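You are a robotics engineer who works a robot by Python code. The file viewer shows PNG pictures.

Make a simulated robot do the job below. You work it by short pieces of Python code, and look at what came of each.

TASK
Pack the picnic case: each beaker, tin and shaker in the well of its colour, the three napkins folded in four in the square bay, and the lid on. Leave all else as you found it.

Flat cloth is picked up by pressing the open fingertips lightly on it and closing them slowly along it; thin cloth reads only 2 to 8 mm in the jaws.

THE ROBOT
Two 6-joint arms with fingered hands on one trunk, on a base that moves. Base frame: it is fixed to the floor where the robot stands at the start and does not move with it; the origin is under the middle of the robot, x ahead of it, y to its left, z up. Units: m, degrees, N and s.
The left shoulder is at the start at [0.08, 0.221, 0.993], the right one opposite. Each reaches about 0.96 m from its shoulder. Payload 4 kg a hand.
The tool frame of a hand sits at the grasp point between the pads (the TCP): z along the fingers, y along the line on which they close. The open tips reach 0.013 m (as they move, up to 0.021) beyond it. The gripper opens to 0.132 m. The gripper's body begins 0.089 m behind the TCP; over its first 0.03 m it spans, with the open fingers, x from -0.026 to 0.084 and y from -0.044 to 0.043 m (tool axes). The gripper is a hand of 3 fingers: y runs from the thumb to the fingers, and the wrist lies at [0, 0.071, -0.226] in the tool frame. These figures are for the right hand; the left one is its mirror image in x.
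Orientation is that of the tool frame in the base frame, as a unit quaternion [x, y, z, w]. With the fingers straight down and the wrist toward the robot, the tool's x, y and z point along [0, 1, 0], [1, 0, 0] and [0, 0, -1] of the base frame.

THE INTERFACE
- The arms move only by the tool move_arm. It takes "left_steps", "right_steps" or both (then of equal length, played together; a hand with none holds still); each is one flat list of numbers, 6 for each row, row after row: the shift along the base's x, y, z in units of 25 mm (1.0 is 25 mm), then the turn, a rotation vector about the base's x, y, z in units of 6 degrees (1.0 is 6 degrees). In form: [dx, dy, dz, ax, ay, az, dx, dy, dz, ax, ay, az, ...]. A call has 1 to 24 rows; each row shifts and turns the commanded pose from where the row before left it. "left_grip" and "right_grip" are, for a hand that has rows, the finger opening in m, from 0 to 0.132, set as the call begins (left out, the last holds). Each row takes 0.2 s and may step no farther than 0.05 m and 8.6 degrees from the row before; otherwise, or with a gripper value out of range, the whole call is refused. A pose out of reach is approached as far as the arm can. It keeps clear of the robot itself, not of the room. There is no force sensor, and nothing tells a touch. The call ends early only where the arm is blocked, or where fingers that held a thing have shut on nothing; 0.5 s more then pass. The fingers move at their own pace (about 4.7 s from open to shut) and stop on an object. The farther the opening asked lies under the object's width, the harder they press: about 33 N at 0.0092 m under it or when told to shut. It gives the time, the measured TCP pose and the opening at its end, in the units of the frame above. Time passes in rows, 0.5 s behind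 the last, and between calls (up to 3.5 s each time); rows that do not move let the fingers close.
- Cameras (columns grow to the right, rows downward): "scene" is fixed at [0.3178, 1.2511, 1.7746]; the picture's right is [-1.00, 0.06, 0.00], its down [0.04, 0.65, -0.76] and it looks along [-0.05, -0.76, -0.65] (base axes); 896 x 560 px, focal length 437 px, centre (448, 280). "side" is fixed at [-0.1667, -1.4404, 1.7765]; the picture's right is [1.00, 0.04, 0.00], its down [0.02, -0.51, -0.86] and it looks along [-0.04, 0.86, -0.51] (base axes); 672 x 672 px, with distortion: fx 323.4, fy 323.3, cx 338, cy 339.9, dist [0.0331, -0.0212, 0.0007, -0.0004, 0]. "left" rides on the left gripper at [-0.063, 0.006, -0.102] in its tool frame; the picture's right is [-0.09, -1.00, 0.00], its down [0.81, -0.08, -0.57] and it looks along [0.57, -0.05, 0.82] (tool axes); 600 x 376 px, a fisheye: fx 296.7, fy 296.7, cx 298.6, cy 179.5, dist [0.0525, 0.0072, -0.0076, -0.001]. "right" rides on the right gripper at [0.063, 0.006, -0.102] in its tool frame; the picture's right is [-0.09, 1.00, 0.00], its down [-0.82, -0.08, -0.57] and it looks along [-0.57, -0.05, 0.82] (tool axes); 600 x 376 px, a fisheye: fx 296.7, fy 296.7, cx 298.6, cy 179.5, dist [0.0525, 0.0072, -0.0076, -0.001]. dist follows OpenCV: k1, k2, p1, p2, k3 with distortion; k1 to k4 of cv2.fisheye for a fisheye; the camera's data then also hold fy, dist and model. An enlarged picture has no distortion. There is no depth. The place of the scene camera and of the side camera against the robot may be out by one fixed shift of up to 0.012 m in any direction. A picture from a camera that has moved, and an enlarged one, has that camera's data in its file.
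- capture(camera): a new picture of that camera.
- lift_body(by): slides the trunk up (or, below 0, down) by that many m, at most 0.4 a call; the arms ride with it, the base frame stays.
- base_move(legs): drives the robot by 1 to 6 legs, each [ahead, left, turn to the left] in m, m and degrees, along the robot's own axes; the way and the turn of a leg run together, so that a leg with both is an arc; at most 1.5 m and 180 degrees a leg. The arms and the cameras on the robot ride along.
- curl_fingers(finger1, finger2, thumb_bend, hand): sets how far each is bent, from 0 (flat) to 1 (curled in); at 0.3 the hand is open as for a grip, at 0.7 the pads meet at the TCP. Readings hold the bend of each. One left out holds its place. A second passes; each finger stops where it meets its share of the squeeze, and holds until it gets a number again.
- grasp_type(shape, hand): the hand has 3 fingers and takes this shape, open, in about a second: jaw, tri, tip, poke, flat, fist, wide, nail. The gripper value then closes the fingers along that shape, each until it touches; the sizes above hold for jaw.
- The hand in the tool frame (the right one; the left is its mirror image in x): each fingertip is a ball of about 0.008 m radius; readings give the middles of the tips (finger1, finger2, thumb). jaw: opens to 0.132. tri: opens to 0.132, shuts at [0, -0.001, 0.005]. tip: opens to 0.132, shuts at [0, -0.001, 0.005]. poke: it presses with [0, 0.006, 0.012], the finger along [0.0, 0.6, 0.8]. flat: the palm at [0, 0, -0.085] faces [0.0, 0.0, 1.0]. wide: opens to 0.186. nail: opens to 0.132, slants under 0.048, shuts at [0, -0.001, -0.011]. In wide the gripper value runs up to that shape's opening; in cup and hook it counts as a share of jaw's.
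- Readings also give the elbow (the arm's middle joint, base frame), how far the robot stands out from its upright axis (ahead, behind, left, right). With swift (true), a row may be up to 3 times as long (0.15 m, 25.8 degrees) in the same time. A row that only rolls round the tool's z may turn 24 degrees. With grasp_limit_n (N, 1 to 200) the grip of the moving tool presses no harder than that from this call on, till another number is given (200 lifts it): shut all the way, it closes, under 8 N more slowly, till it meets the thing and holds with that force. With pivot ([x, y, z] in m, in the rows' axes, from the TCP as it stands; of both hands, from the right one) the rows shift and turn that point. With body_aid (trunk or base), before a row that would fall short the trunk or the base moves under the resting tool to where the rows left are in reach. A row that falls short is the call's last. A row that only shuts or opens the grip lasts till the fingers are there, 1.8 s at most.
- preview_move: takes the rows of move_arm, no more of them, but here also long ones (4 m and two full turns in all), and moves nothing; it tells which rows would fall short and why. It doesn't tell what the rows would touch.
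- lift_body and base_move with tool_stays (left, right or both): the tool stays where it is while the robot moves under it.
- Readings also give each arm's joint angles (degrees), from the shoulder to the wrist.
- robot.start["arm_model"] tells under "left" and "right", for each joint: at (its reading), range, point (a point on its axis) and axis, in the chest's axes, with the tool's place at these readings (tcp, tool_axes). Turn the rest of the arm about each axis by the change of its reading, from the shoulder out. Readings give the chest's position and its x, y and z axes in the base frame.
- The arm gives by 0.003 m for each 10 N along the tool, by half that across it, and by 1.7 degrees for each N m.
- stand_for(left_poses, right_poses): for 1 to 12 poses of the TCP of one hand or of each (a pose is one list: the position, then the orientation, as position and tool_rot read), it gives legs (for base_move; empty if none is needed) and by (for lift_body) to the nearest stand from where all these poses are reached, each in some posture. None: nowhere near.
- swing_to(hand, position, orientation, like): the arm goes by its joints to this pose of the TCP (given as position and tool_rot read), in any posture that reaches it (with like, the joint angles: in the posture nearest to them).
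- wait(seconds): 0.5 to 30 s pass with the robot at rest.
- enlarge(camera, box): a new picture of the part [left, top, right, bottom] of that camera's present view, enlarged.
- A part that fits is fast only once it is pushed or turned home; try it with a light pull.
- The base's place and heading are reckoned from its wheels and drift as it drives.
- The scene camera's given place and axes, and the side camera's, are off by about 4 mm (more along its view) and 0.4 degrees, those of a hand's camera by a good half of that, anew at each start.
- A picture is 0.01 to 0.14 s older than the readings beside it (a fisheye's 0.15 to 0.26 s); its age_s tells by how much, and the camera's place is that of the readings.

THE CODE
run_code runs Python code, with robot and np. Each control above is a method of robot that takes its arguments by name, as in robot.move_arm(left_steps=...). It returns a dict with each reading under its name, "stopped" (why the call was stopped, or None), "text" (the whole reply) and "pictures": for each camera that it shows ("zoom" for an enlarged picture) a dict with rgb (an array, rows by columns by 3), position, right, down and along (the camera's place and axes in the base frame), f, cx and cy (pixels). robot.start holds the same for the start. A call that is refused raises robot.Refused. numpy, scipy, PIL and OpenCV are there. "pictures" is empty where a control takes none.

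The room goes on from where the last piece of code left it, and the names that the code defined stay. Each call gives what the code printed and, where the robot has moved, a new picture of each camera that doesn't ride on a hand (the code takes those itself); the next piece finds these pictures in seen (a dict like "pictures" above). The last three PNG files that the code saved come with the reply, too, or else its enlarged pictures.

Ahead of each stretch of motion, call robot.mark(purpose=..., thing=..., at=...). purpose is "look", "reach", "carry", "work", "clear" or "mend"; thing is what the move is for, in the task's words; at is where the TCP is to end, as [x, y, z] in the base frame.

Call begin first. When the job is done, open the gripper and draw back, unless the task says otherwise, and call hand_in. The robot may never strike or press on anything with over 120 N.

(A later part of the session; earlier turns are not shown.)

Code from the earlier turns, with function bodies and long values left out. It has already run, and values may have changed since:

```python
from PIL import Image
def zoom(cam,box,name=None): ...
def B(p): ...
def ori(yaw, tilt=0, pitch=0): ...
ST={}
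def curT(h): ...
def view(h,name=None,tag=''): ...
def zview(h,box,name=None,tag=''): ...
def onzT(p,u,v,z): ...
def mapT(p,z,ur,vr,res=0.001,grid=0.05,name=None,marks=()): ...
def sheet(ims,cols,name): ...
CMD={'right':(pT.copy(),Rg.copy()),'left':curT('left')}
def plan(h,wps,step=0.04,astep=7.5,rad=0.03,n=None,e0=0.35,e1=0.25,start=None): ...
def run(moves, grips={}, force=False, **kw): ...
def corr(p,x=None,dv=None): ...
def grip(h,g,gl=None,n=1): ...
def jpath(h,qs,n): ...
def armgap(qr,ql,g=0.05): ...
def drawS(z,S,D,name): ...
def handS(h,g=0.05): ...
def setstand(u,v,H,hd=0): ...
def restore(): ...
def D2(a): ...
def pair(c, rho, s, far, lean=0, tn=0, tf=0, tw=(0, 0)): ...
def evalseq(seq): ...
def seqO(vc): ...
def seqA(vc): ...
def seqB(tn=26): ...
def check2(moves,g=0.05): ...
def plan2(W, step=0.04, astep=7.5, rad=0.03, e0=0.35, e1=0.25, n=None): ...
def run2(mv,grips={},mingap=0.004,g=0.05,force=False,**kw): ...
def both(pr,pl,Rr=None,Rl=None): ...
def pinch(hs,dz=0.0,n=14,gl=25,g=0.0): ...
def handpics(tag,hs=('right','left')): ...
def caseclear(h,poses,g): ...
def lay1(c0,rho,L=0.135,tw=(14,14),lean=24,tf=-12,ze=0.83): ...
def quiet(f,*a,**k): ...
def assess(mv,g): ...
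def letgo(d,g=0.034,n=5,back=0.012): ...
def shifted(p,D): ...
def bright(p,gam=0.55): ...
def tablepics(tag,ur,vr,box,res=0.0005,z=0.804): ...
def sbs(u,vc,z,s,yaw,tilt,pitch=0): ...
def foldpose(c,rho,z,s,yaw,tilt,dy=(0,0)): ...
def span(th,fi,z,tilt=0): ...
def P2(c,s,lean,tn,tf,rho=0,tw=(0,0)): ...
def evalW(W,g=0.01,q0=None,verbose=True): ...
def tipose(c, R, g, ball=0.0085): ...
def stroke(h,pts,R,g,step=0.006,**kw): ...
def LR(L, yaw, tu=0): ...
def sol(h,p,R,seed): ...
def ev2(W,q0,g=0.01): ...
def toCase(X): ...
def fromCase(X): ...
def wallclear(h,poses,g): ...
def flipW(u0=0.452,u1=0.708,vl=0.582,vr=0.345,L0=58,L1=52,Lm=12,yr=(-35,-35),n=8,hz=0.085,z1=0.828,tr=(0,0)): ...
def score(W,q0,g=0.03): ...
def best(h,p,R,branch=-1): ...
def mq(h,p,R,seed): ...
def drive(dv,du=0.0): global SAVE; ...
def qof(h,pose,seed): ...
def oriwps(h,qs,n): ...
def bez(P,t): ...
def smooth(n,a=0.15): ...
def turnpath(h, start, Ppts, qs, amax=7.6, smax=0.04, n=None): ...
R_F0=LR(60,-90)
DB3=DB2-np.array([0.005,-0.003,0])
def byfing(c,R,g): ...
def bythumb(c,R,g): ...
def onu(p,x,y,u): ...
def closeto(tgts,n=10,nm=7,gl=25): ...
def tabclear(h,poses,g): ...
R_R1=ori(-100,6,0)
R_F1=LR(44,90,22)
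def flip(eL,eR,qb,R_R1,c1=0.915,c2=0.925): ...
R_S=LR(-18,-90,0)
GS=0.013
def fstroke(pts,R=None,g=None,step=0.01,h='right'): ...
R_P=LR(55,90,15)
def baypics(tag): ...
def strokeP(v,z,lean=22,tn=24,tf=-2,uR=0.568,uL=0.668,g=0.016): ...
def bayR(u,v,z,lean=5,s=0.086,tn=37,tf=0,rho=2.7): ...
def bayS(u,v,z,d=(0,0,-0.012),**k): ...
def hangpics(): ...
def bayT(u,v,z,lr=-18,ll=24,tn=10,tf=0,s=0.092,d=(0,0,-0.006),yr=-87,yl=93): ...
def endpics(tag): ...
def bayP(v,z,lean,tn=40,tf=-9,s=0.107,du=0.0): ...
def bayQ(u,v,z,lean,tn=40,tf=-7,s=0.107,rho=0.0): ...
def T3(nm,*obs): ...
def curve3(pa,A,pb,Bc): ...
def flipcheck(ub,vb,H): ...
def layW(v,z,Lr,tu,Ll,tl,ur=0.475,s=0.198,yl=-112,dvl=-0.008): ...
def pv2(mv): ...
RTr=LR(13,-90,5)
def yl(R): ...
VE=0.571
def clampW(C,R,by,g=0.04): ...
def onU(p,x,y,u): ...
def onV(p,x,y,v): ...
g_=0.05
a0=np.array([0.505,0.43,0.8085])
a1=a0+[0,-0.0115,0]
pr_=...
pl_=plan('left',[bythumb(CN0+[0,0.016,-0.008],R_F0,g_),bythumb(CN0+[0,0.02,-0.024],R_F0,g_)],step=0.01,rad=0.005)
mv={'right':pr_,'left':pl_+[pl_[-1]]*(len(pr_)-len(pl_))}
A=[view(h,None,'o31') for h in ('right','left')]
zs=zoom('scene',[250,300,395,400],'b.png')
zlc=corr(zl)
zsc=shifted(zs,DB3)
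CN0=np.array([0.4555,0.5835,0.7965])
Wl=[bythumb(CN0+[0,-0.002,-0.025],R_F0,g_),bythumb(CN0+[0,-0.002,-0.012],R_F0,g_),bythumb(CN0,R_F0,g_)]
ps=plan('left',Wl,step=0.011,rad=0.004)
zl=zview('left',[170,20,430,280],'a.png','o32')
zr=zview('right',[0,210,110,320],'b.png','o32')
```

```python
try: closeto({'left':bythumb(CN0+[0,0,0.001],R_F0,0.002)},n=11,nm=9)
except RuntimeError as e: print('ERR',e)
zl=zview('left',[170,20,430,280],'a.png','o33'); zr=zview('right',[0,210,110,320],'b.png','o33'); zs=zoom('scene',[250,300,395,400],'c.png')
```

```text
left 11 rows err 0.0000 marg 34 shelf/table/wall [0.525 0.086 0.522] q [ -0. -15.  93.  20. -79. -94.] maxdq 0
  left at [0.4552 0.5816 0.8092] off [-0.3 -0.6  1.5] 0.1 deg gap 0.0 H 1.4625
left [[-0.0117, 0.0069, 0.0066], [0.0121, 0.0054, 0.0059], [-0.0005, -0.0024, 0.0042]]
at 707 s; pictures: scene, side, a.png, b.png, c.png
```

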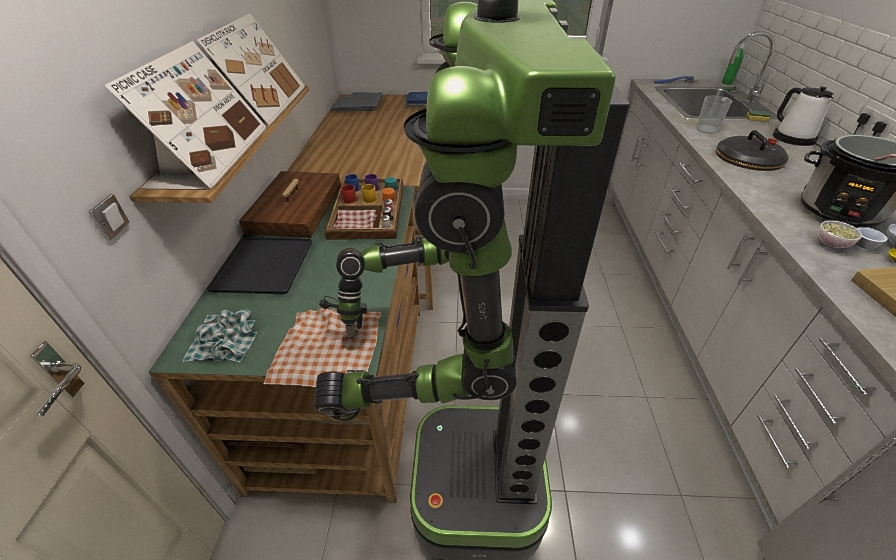

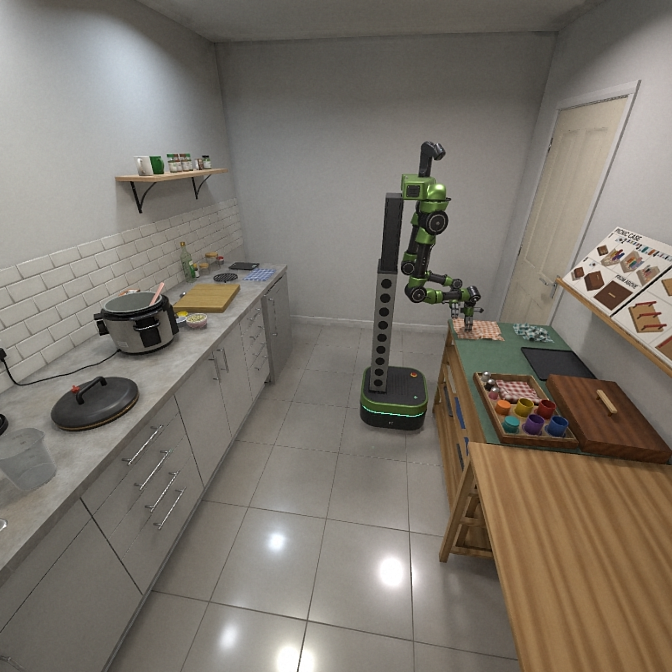

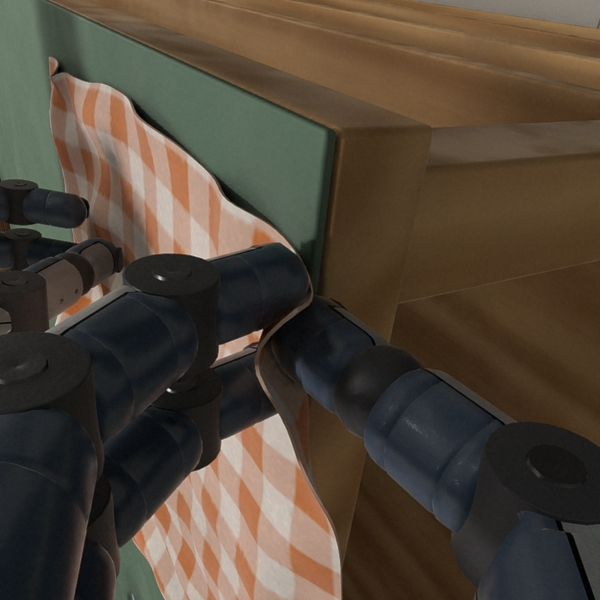

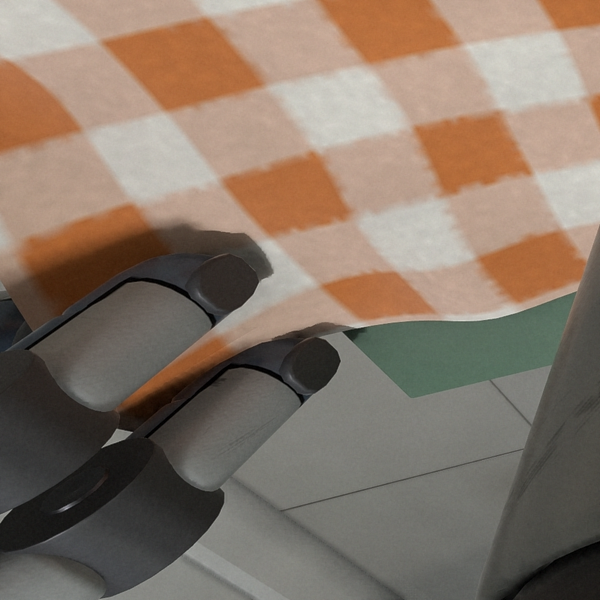

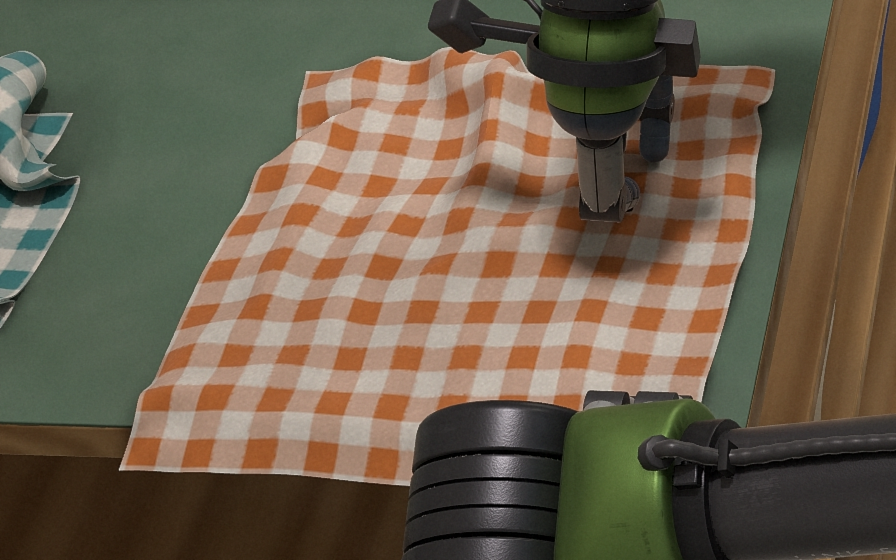

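```python
zsc=shifted(zs,DB3)
zs4=zoom('scene',[350,302,390,337],'b.png')
m=mapT(zsc,0.803,(0.40,0.76),(0.27,0.62),res=0.0005,grid=0.05,name='a.png')
zd=zoom('side',[448,315,488,345],'c.png')
print(onzT(zsc,775,69,0.802),onzT(zsc,305,71,0.802))
```

```text
[0.4441 0.3107 0.802 ] [0.7066 0.3229 0.802 ]
at 707 s; pictures: b.png, a.png, c.png
```

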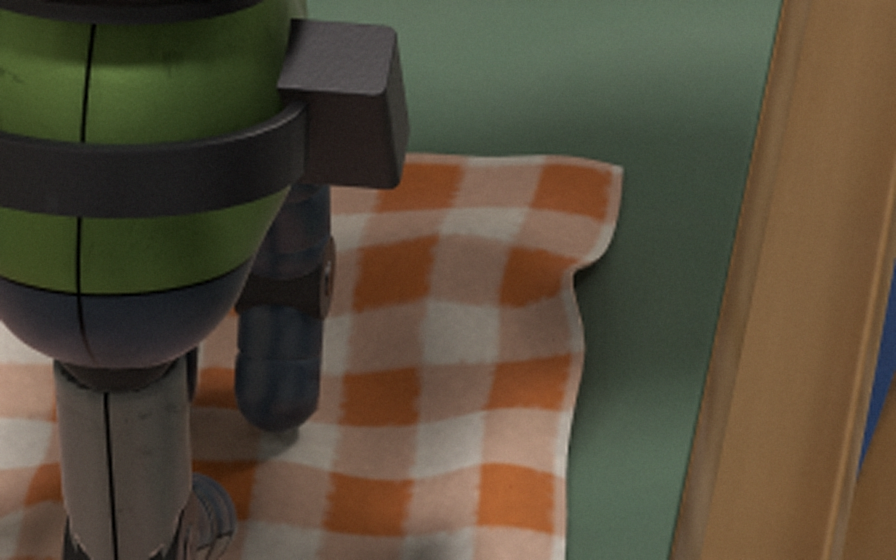

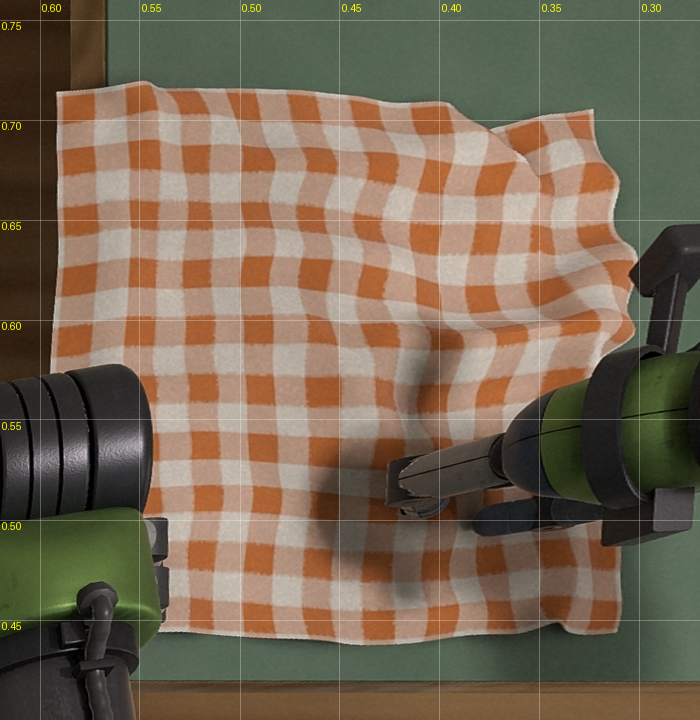

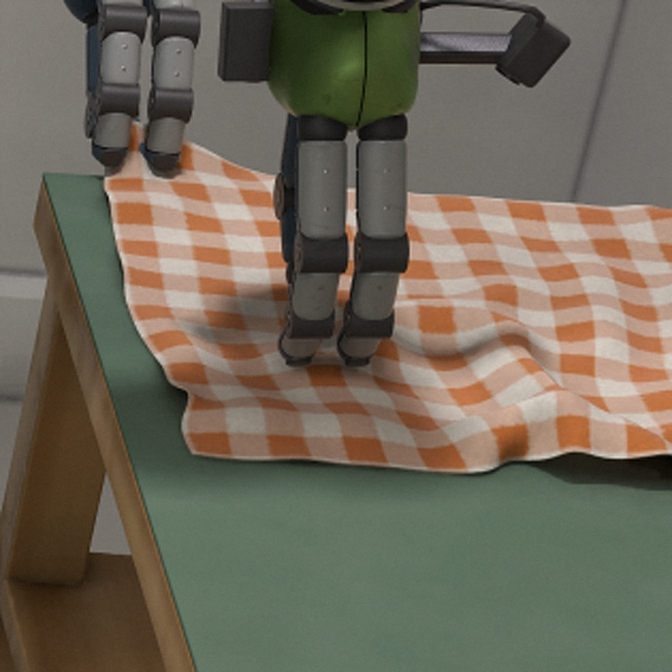

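```python
R4=ori(-90,0,-0.4); t0=np.array([0.4635,0.352,0.8132])
W=[(CMD['right'][0]+[0,0,0.022],RTr),(t0+[0.003,0.003,0.028],R4),(t0,R4)]
mv={'right':plan('right',W,step=0.022,rad=0.012)}
robot.mark(purpose='reach',thing='orange napkin, near right corner',at=B(t0).tolist())
if pv2(mv): run2(mv,{'right':0.04},g=0.04)
print(ST['right_fingertips'])
zr=zview('right',[170,40,430,300],'a.png','o34')
```

```text
PV: ['every row is in reach']
right 7 rows err 0.0001 marg 23 shelf/table/wall [0.321 0.085 0.448] q [  4. -16. 104.  40. -90.  86.] maxdq 7
arm gap 0.084 at row 0 (np.int64(39), np.int64(0))
right 7 rows err 0.0001 marg 23 shelf/table/wall [0.321 0.085 0.448] q [  4. -16. 104.  40. -90.  86.] maxdq 7
  right at [0.4628 0.3524 0.8152] off [-0.7  0.4  2. ] 0.2 deg gap 0.0396 H 1.4625
[[0.0123, 0.028, 0.0052], [-0.012, 0.0276, 0.005], [0.0001, -0.0299, 0.0042]]
at 709 s; pictures: scene, side, a.png
```

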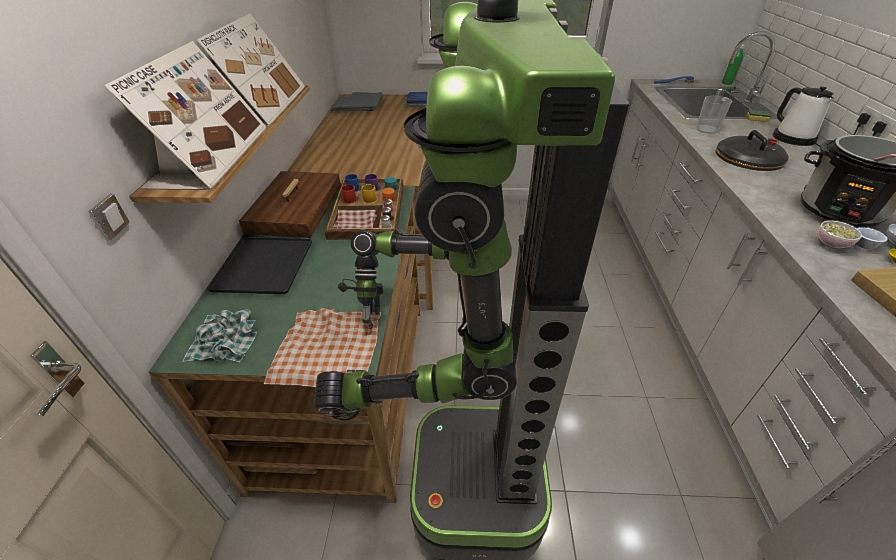

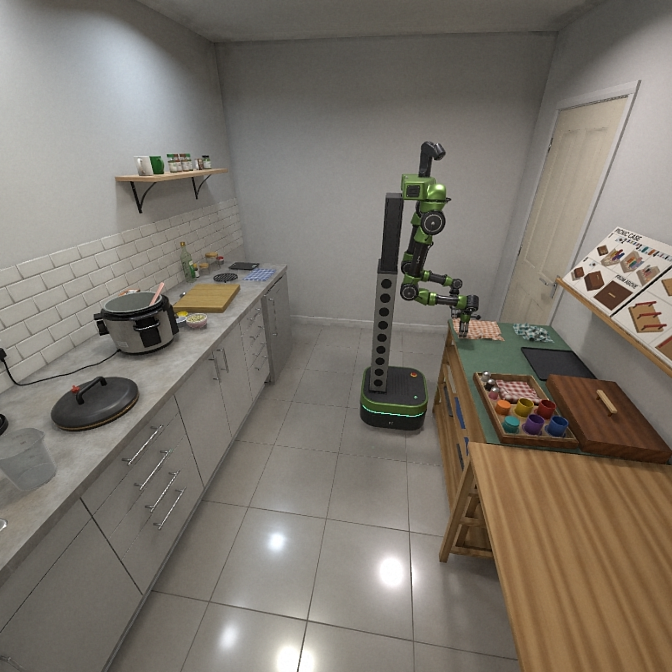

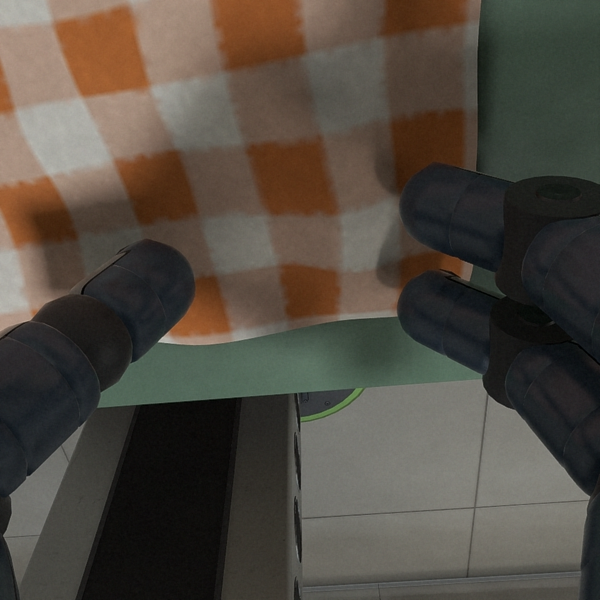

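```python
try: closeto({'right':(t0+[0,0.014,-0.001],R4)},n=10,nm=7)
except RuntimeError as e: print('ERR',e)
zr=zview('right',[170,40,430,300],'a.png','o35'); zs=zoom('scene',[250,300,395,400],'c.png')
```

```text
right 10 rows err 0.0000 marg 25 shelf/table/wall [0.342 0.084 0.479] q [  1. -16. 104.  40. -88.  88.] maxdq 0
  right at [0.4631 0.369  0.8143] off [-0.4  3.   2.1] 0.2 deg gap 0.0079 H 1.4624
right [[0.013, 0.0134, 0.0019], [-0.0115, 0.0145, 0.0029], [0.0005, -0.0002, 0.0015]]
at 711 s; pictures: scene, side, a.png, c.png
```

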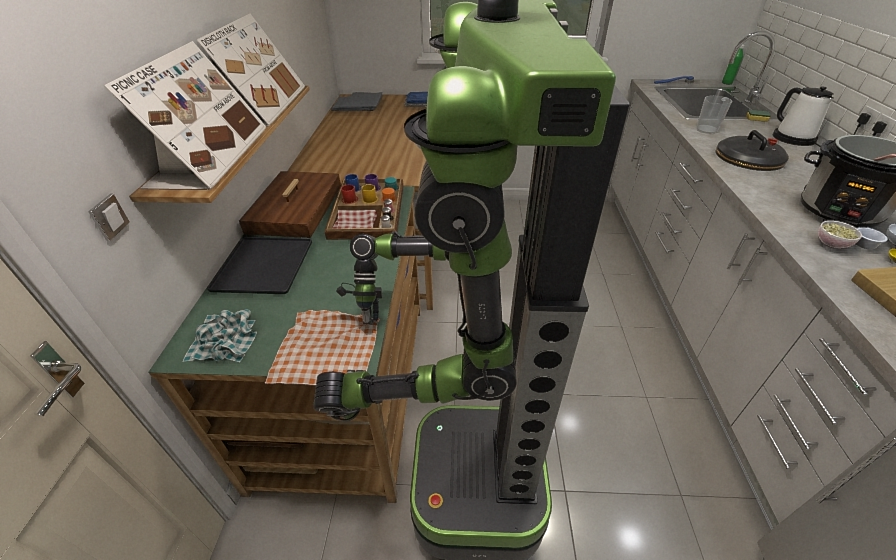

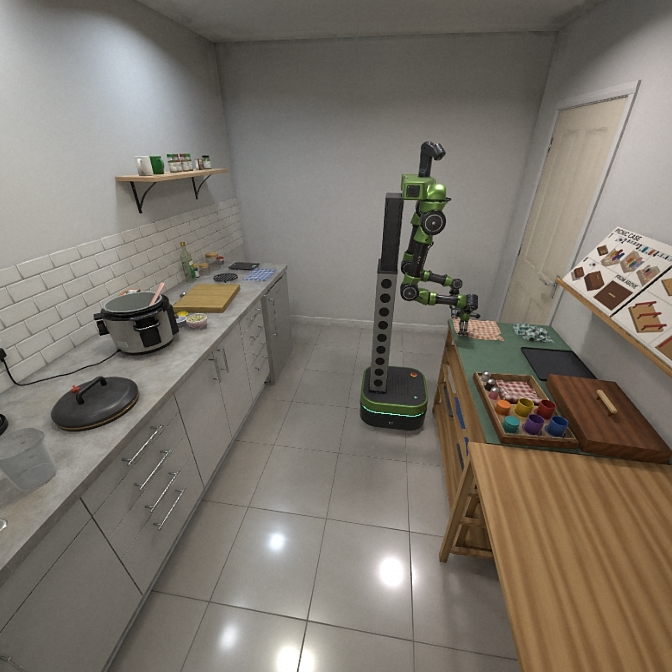

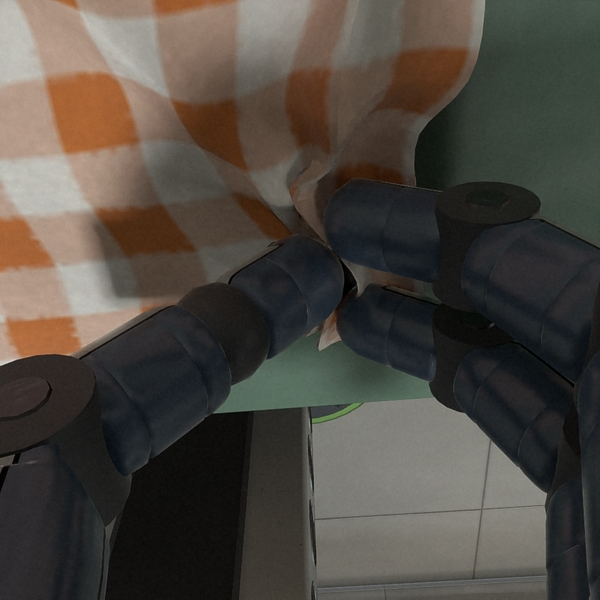

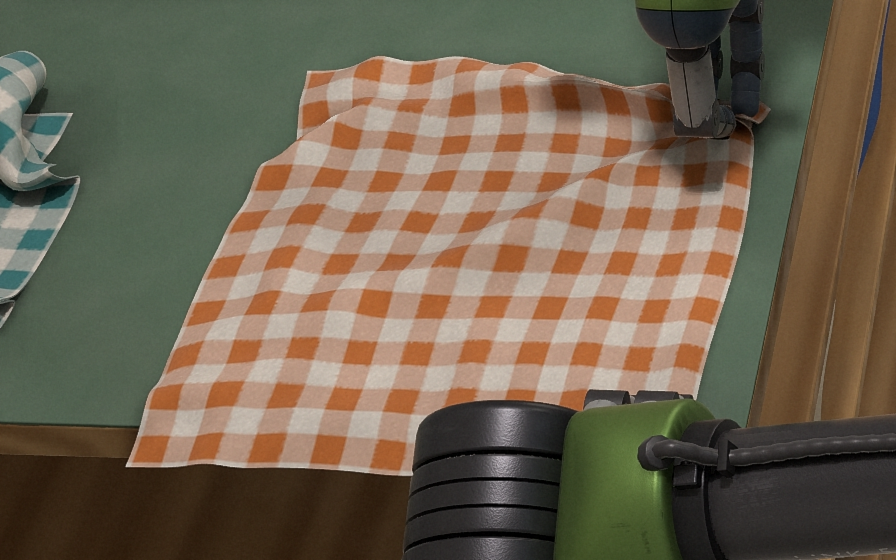

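```python
eL=np.array([0.690,0.580,0.836]); eR=np.array([0.682,0.376,0.845])
qb=qof('left',(eL,R_F1),[0,25,0,40,90,-80,35]); print(qb.round())
mv=flip(eL,eR,qb,R_R1,c1=0.915,c2=0.93)
mv['right']=[(p+[0,0.006*min(1,(i+1)/2)*(1-(i+1)/len(mv['right'])),0],R) for i,(p,R) in enumerate(mv['right'])]
print(len(mv['left']),[round(float(np.linalg.norm(a[0]-b[0])),3) for a,b in zip(mv['right'],mv['left'])])
print(np.array([p for p,R in mv['left']])[::3].round(3))
gp,Q=check2(mv,0.01); print(tabclear('left',mv['left'],0.003)); pv2(mv)
```

```text
[  4.  13.   0.  54.  91. -78.  52.]
28 [0.213, 0.211, 0.211, 0.21, 0.21, 0.21, 0.21, 0.209, 0.209, 0.209, 0.208, 0.208, 0.207, 0.207, 0.206, 0.206, 0.206, 0.205, 0.205, 0.205, 0.204, 0.204, 0.204, 0.204, 0.204, 0.204, 0.204, 0.204]
[[0.456 0.582 0.812]
 [0.465 0.582 0.84 ]
 [0.489 0.581 0.867]
 [0.521 0.581 0.886]
 [0.559 0.581 0.896]
 [0.599 0.58  0.898]
 [0.635 0.58  0.892]
 [0.665 0.58  0.877]
 [0.685 0.58  0.853]
 [0.69  0.58  0.836]]
right 28 rows err 0.0001 marg 28 shelf/table/wall [0.163 0.089 0.274] q [ -1.  11.  79.  39. -79.  95.] maxdq 3
left 28 rows err 0.0001 marg 29 shelf/table/wall [0.397 0.089 0.298] q [  4.  13.  54.  91. -78.  52.] maxdq 7
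arm gap 0.123 at row 22 (np.int64(39), np.int64(34))
[0.001, 0.004, 0.011, 0.021, 0.03, 0.038, 0.044, 0.05, 0.056, 0.061, 0.067, 0.072, 0.076, 0.08, 0.081, 0.079, 0.077, 0.074, 0.07, 0.065, 0.059, 0.053, 0.046, 0.038, 0.03, 0.023, 0.017, 0.014]
PV: ['every row is in reach']
at 711 s; pictures: scene, side
```

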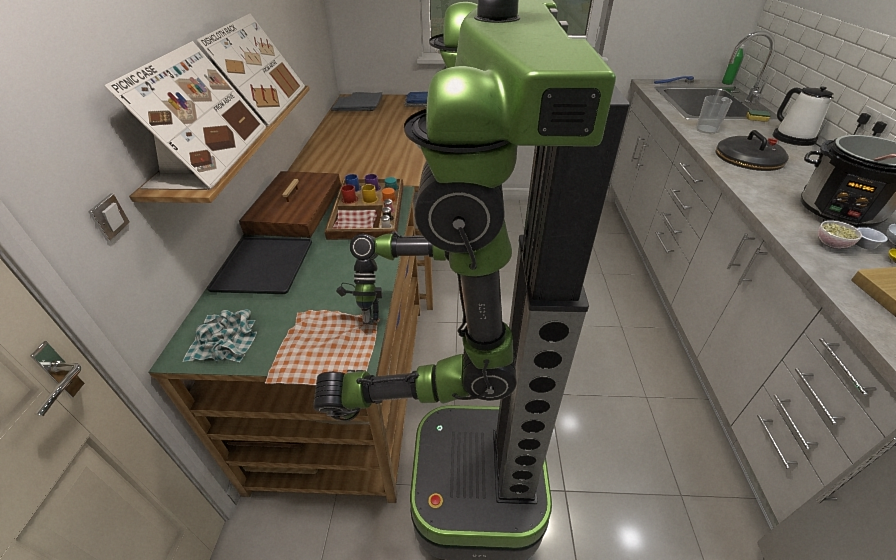

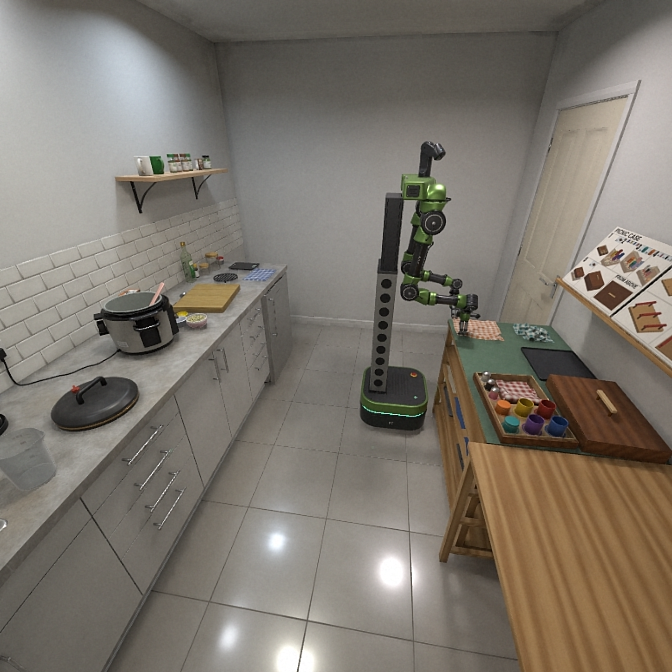

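```python
robot.mark(purpose='work',thing='orange napkin, first fold',at=B(eL).tolist())
run2(mv,{},g=0.01,force=True)
A=[view(h,None,'o36') for h in ('right','left')]; sheet([Image.fromarray(a_['rgb']) for a_ in A],2,'c.png')
zl=zview('left',[190,40,430,280],'a.png','o36'); zs=zoom('scene',[245,295,385,400],'b.png')
```

```text
right 28 rows err 0.0001 marg 28 shelf/table/wall [0.163 0.089 0.274] q [ -1.  11.  79.  39. -79.  95.] maxdq 3
left 28 rows err 0.0001 marg 29 shelf/table/wall [0.397 0.089 0.298] q [  4.  13.  54.  91. -78.  52.] maxdq 7
arm gap 0.123 at row 22 (np.int64(39), np.int64(34))
left 28 rows err 0.0001 marg 29 shelf/table/wall [0.397 0.089 0.298] q [  4.  13.  54.  91. -78.  52.] maxdq 7
right 28 rows err 0.0001 marg 28 shelf/table/wall [0.163 0.089 0.274] q [ -1.  11.  79.  39. -79.  95.] maxdq 3
  left at [0.5722 0.5805 0.8976] off [-0.3 -0.2  0.1] 0.3 deg gap 0.0 H 1.4624
  right at [0.5721 0.3748 0.9048] off [-0.4  0.9  0.5] 0.3 deg gap 0.0051 H 1.4624
  left at [0.6905 0.5802 0.8357] off [ 0.5  0.2 -0.3] 0.3 deg gap 0.0 H 1.4624
  right at [0.6816 0.3773 0.8459] off [-0.4  1.3  0.9] 0.4 deg gap 0.0051 H 1.4624
at 719 s; pictures: scene, side, c.png, a.png, b.png
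```

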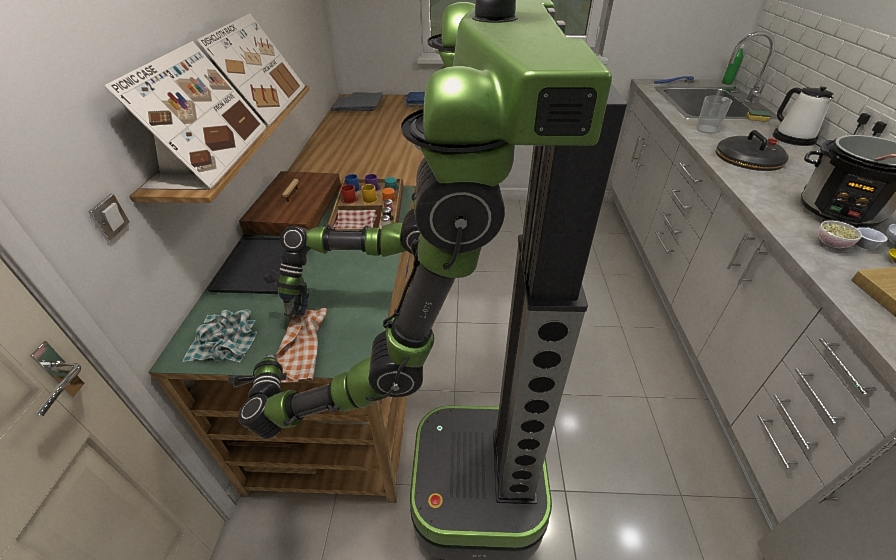

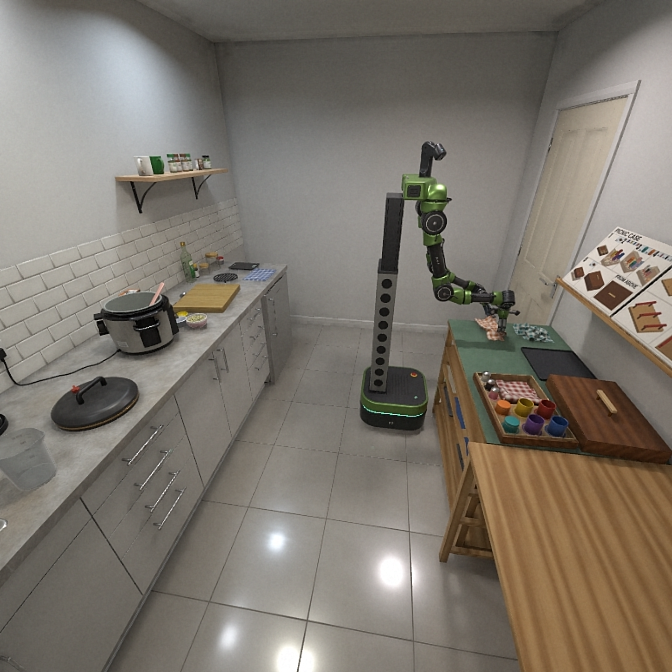

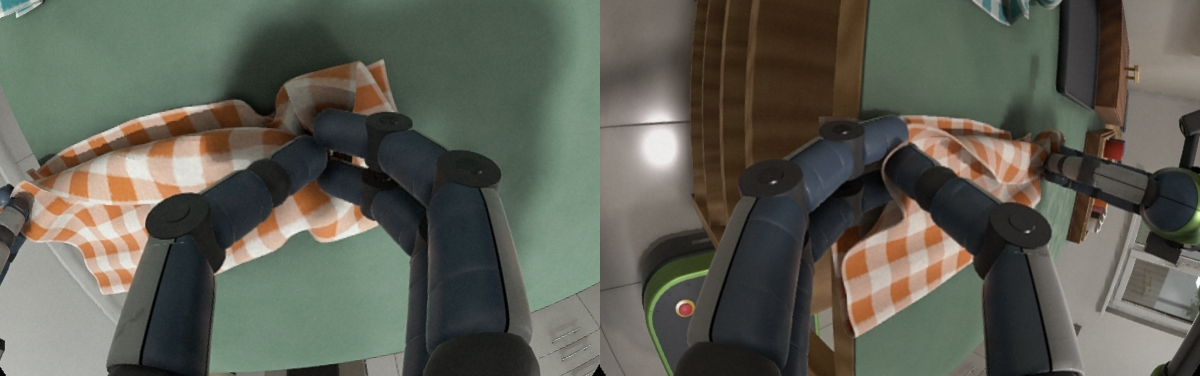

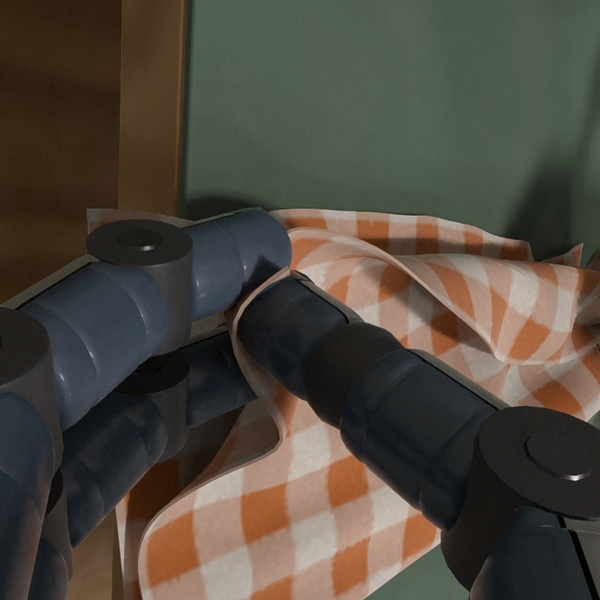

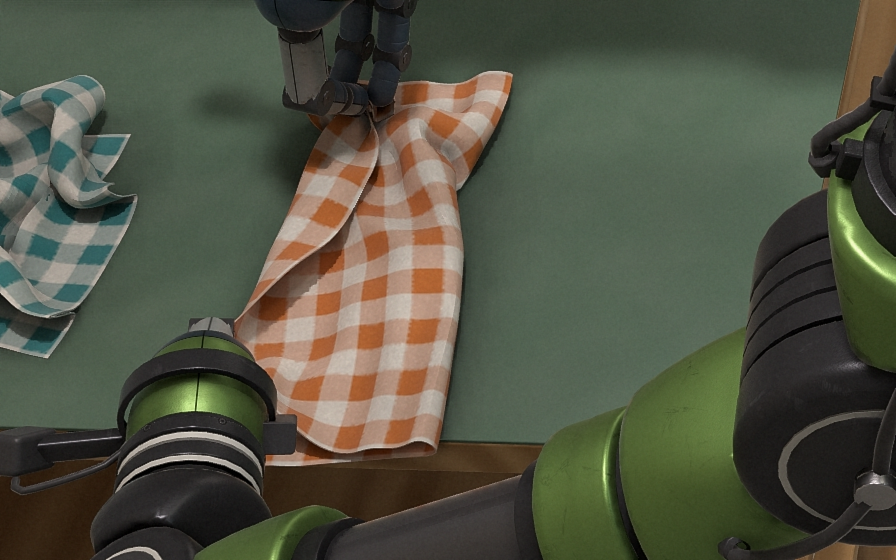

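```python
zlc=corr(zl); lc=corr(A[1]); zsc=shifted(zs,DB3); rc=corr(A[0])
print('bottom corner',[onzT(zlc,87,209,z).round(4) for z in (0.802,0.797)])
print('table end',onzT(zlc,191,0,0.80).round(4),onzT(zlc,182,200,0.80).round(4),onzT(lc,256,370,0.80).round(4))
print('bottom hem',onzT(zlc,117,510,0.80).round(4),onzT(zlc,125,590,0.80).round(4))
print('side',onzT(zlc,300,209,0.802).round(4),onzT(zlc,420,215,0.802).round(4))
T3('fold',(lc,257,336),(zsc,436,450)); T3('fold r',(lc,257,336),(rc,105,294))
print('scene',onzT(zsc,436,450,0.805).round(4),onzT(zsc,270,465,0.80).round(4),onzT(zsc,500,442,0.80).round(4))
print(CMD['left'][0],CMD['left'][0]+R_F1@np.array([-0.016,0.002,-0.011]))
```

```text
bottom corner [array([0.707 , 0.5969, 0.802 ]), array([0.7068, 0.5939, 0.797 ])]
table end [0.7501 0.5727 0.8   ] [0.71   0.5723 0.8   ] [0.5326 0.5678 0.8   ]
bottom hem [0.6399 0.5863 0.8   ] [0.6181 0.5832 0.8   ]
side [0.71   0.5352 0.802 ] [0.7109 0.477  0.802 ]
fold [0.5835 0.5787 0.8128] [0.0004, 0.0004]
fold r [0.5882 0.5805 0.8141] [0.0021, 0.0021]
scene [0.5865 0.5736 0.805 ] [0.6695 0.5824 0.8   ] [0.5574 0.5638 0.8   ]
[0.69  0.58  0.836] [0.7007 0.5927 0.8463]
at 719 s; pictures: none, as the robot has not moved
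```

```python
W=[{'right':(np.array([0.686,0.372,0.828]),R_R1),'left':(np.array([0.691,0.581,0.8215]),R_F1)}]
robot.mark(purpose='work',thing='orange napkin, first fold',at=B([0.691,0.581,0.8215]).tolist())
run2(plan2(W,step=0.012),{},g=0.01,force=True)
robot.mark(purpose='clear',thing='orange napkin, right corner',at=B([0.67,0.50,0.86]).tolist())
grip('right',0.03,n=3)
hv=byfing([0.672,0.515,0.85],R_S,GS)
mv={'right':plan('right',[(CMD['right'][0]+[0,0,0.045],R_R1),hv],step=0.03,rad=0.02)}
gp,Q=check2(mv,0.02)
if pv2(mv): run2(mv,{'right':GS+0.012},g=0.02)
A=[view(h,None,'o37') for h in ('right','left')]; sheet([Image.fromarray(a_['rgb']) for a_ in A],2,'c.png')
zl=zview('left',[190,40,430,280],'a.png','o37'); zs=zoom('scene',[245,295,385,400],'b.png')
```

```text
right 4 rows err 0.0001 marg 37 shelf/table/wall [0.164 0.099 0.27 ] q [ -0.  12.  76.  39. -77.  93.] maxdq 1
left 4 rows err 0.0001 marg 37 shelf/table/wall [0.433 0.087 0.297] q [  4.  14.  50.  92. -78.  48.] maxdq 2
arm gap 0.129 at row 0 (np.int64(39), np.int64(34))
right 4 rows err 0.0001 marg 37 shelf/table/wall [0.164 0.099 0.27 ] q [ -0.  12.  76.  39. -77.  93.] maxdq 1
left 4 rows err 0.0001 marg 37 shelf/table/wall [0.433 0.087 0.297] q [  4.  14.  50.  92. -78.  48.] maxdq 2
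  right at [0.6849 0.3731 0.8289] off [-1.1  1.1  0.9] 0.3 deg gap 0.0051 H 1.4624
  left at [0.6912 0.581  0.8213] off [ 0.2  0.  -0.2] 0.2 deg gap 0.0 H 1.4624
  right gap 0.0317 [[0.0116, 0.0231, 0.0053], [-0.0122, 0.023, 0.005], [0.0, -0.0244, 0.0048]] off [-1.   1.3  0.6]
right 9 rows err 0.0000 marg 33 shelf/table/wall [0.141 0.113 0.27 ] q [-10.  17.  68.  58. -78.  92.] maxdq 4
arm gap -0.002 at row 8 (np.int64(34), np.int64(38))
PV: ['every row is in reach']
right 9 rows err 0.0000 marg 33 shelf/table/wall [0.141 0.113 0.27 ] q [-10.  17.  68.  58. -78.  92.] maxdq 4
arm gap -0.002 at row 8 (np.int64(34), np.int64(38))
Traceback (most recent call last):
  File "code322", line 9, in <module>
    if pv2(mv): run2(mv,{'right':GS+0.012},g=0.02)
                ~~~~^^^^^^^^^^^^^^^^^^^^^^^^^^^^^^
  File "code56", line 35, in run2
    if gp<mingap: raise RuntimeError('arms too close')
                  ^^^^^^^^^^^^^^^^^^^^^^^^^^^^^^^^^^^^
RuntimeError: arms too close
at 722 s; pictures: scene, side
```

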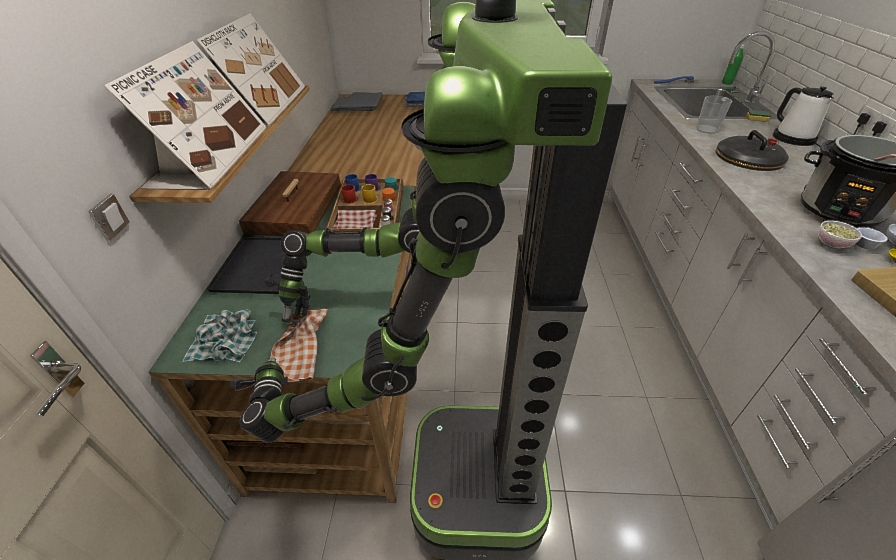

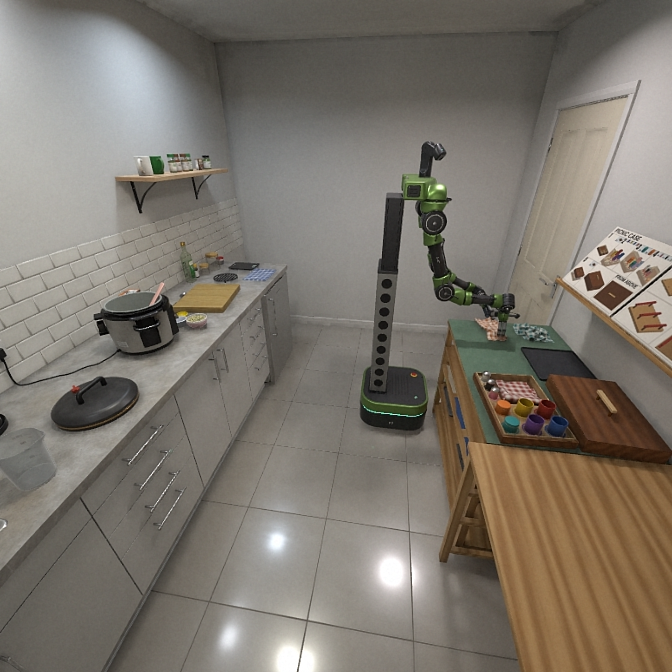

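```python
R_S2=LR(-30,-90,0)
hv=byfing([0.672,0.48,0.85],R_S2,GS)
mv={'right':plan('right',[(CMD['right'][0]+[0,0,0.045],R_R1),hv],step=0.03,rad=0.02)}
if pv2(mv): run2(mv,{},g=0.03)
A=[view(h,None,'o37') for h in ('right','left')]; sheet([Image.fromarray(a_['rgb']) for a_ in A],2,'c.png')
zl=zview('left',[190,40,430,280],'a.png','o37'); zs=zoom('scene',[245,295,385,400],'b.png')
```

```text
PV: ['every row is in reach']
right 8 rows err 0.0000 marg 30 shelf/table/wall [0.15  0.113 0.27 ] q [ -1.  17.  63.  71. -85.  82.] maxdq 7
arm gap 0.031 at row 7 (np.int64(30), np.int64(34))
right 8 rows err 0.0000 marg 30 shelf/table/wall [0.15  0.113 0.27 ] q [ -1.  17.  63.  71. -85.  82.] maxdq 7
  right at [0.6715 0.4915 0.8625] off [-0.5  1.   0.7] 0.4 deg gap 0.0317 H 1.4624
at 724 s; pictures: scene, side, c.png, a.png, b.png
```

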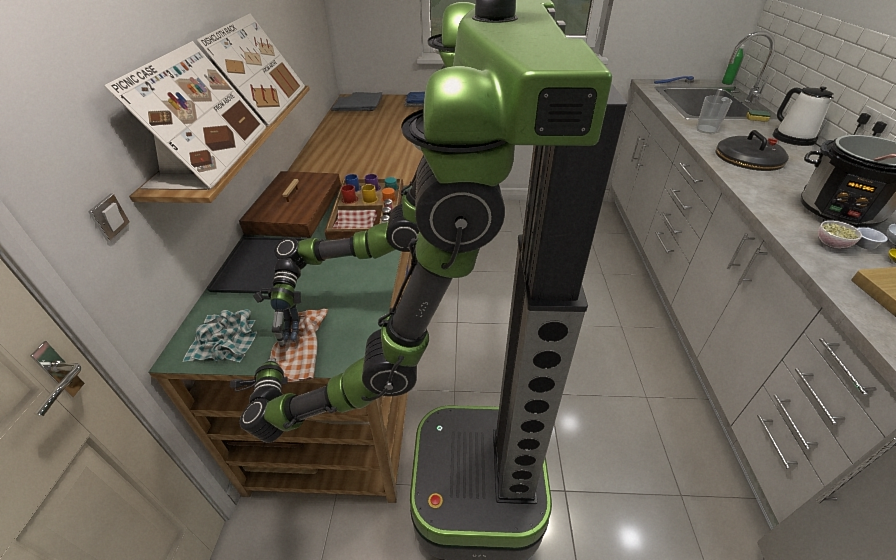

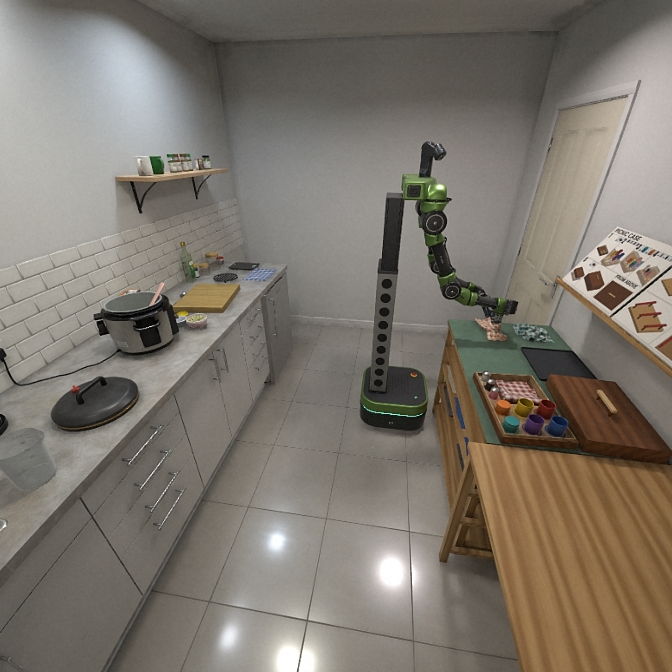

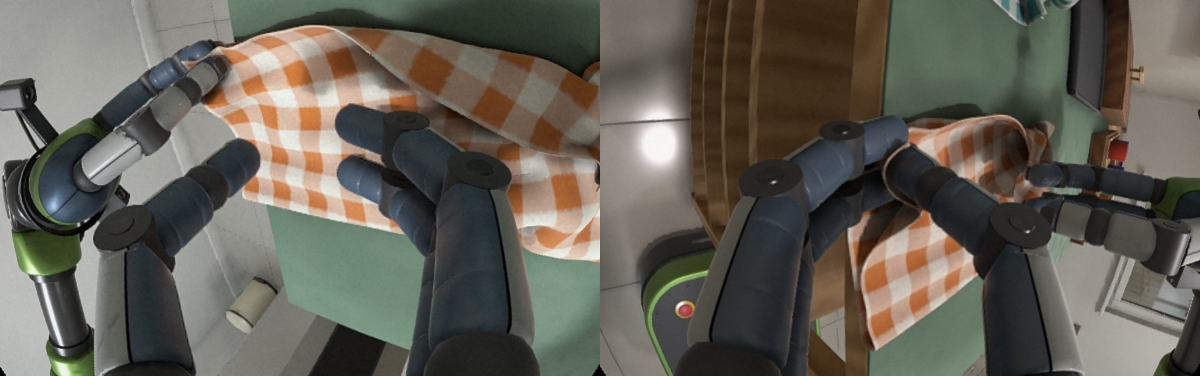

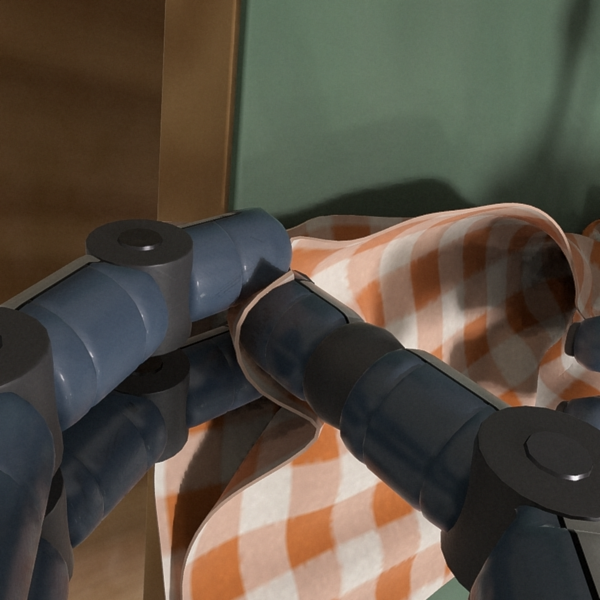

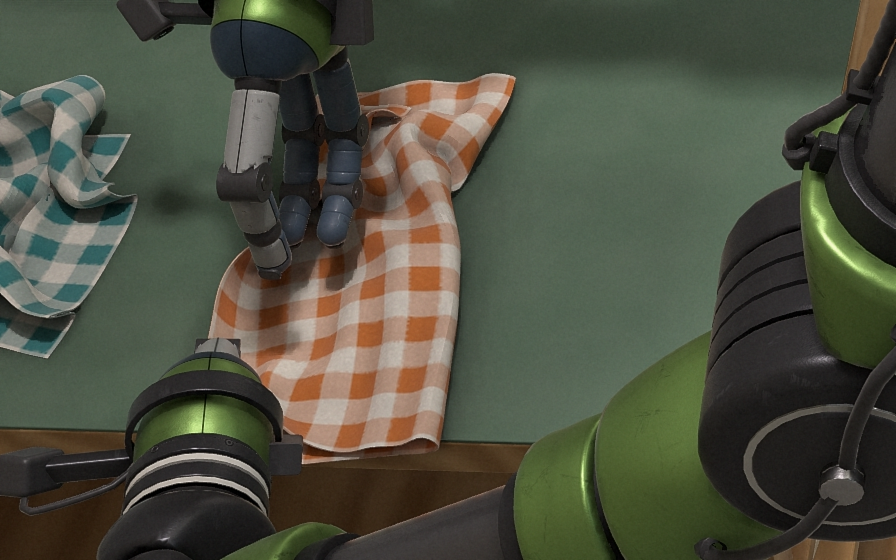

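```python
p0=CMD['left'][0]; f0=p0+R_F1@np.array([0,0.006,0.005])
robot.mark(purpose='clear',thing='orange napkin, top corner',at=B([0.693,0.61,0.81]).tolist())
t1=byfing(f0+[0,0.002,0],R_F1,0.02)
run({'left':[(p0+(t1[0]-p0)*t,R_F1) for t in (0.3,0.7,1,1)]},{'left':0.02},force=True)
CL=np.array([0.693,VE+0.0125,0.798])
ps=plan('left',[byfing(f0+[0,0.032,0],R_F1,0.024),byfing(CL+[0,0.032,-0.012],R_P,0.04)],step=0.014,rad=0.008); print(tabclear('left',ps,0.04))
run2({'left':ps},{'left':0.04},g=0.04,force=True)
A=[view(h,None,'o38') for h in ('right','left')]; sheet([Image.fromarray(a_['rgb']) for a_ in A],2,'c.png')
zl=zview('left',[220,40,460,280],'a.png','o38'); zs=zoom('scene',[245,295,385,400],'b.png')
```

```text
left 4 rows err 0.0001 marg 37 shelf/table/wall [0.43  0.088 0.297] q [  3.  13.  53.  92. -77.  50.] maxdq 1
  left at [0.6914 0.5739 0.8296] off [ 0.4 -0.1 -0.6] 0.3 deg gap 0.0216 H 1.4624
[0.013, 0.023, 0.033, 0.03, 0.026, 0.024]
left 6 rows err 0.0181 marg 0 shelf/table/wall [0.434 0.093 0.276] q [ 10.  37.   2.  95. -94.  30.] maxdq 30
arm gap 0.022 at row 0 (np.int64(30), np.int64(34))
left 6 rows err 0.0181 marg 0 shelf/table/wall [0.434 0.093 0.276] q [ 10.  37.   2.  95. -94.  30.] maxdq 30
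  left at [0.6921 0.6032 0.816 ] off [0.4 0.  3.9] 3.1 deg gap 0.0403 H 1.4619
at 727 s; pictures: scene, side, c.png, a.png, b.png
```

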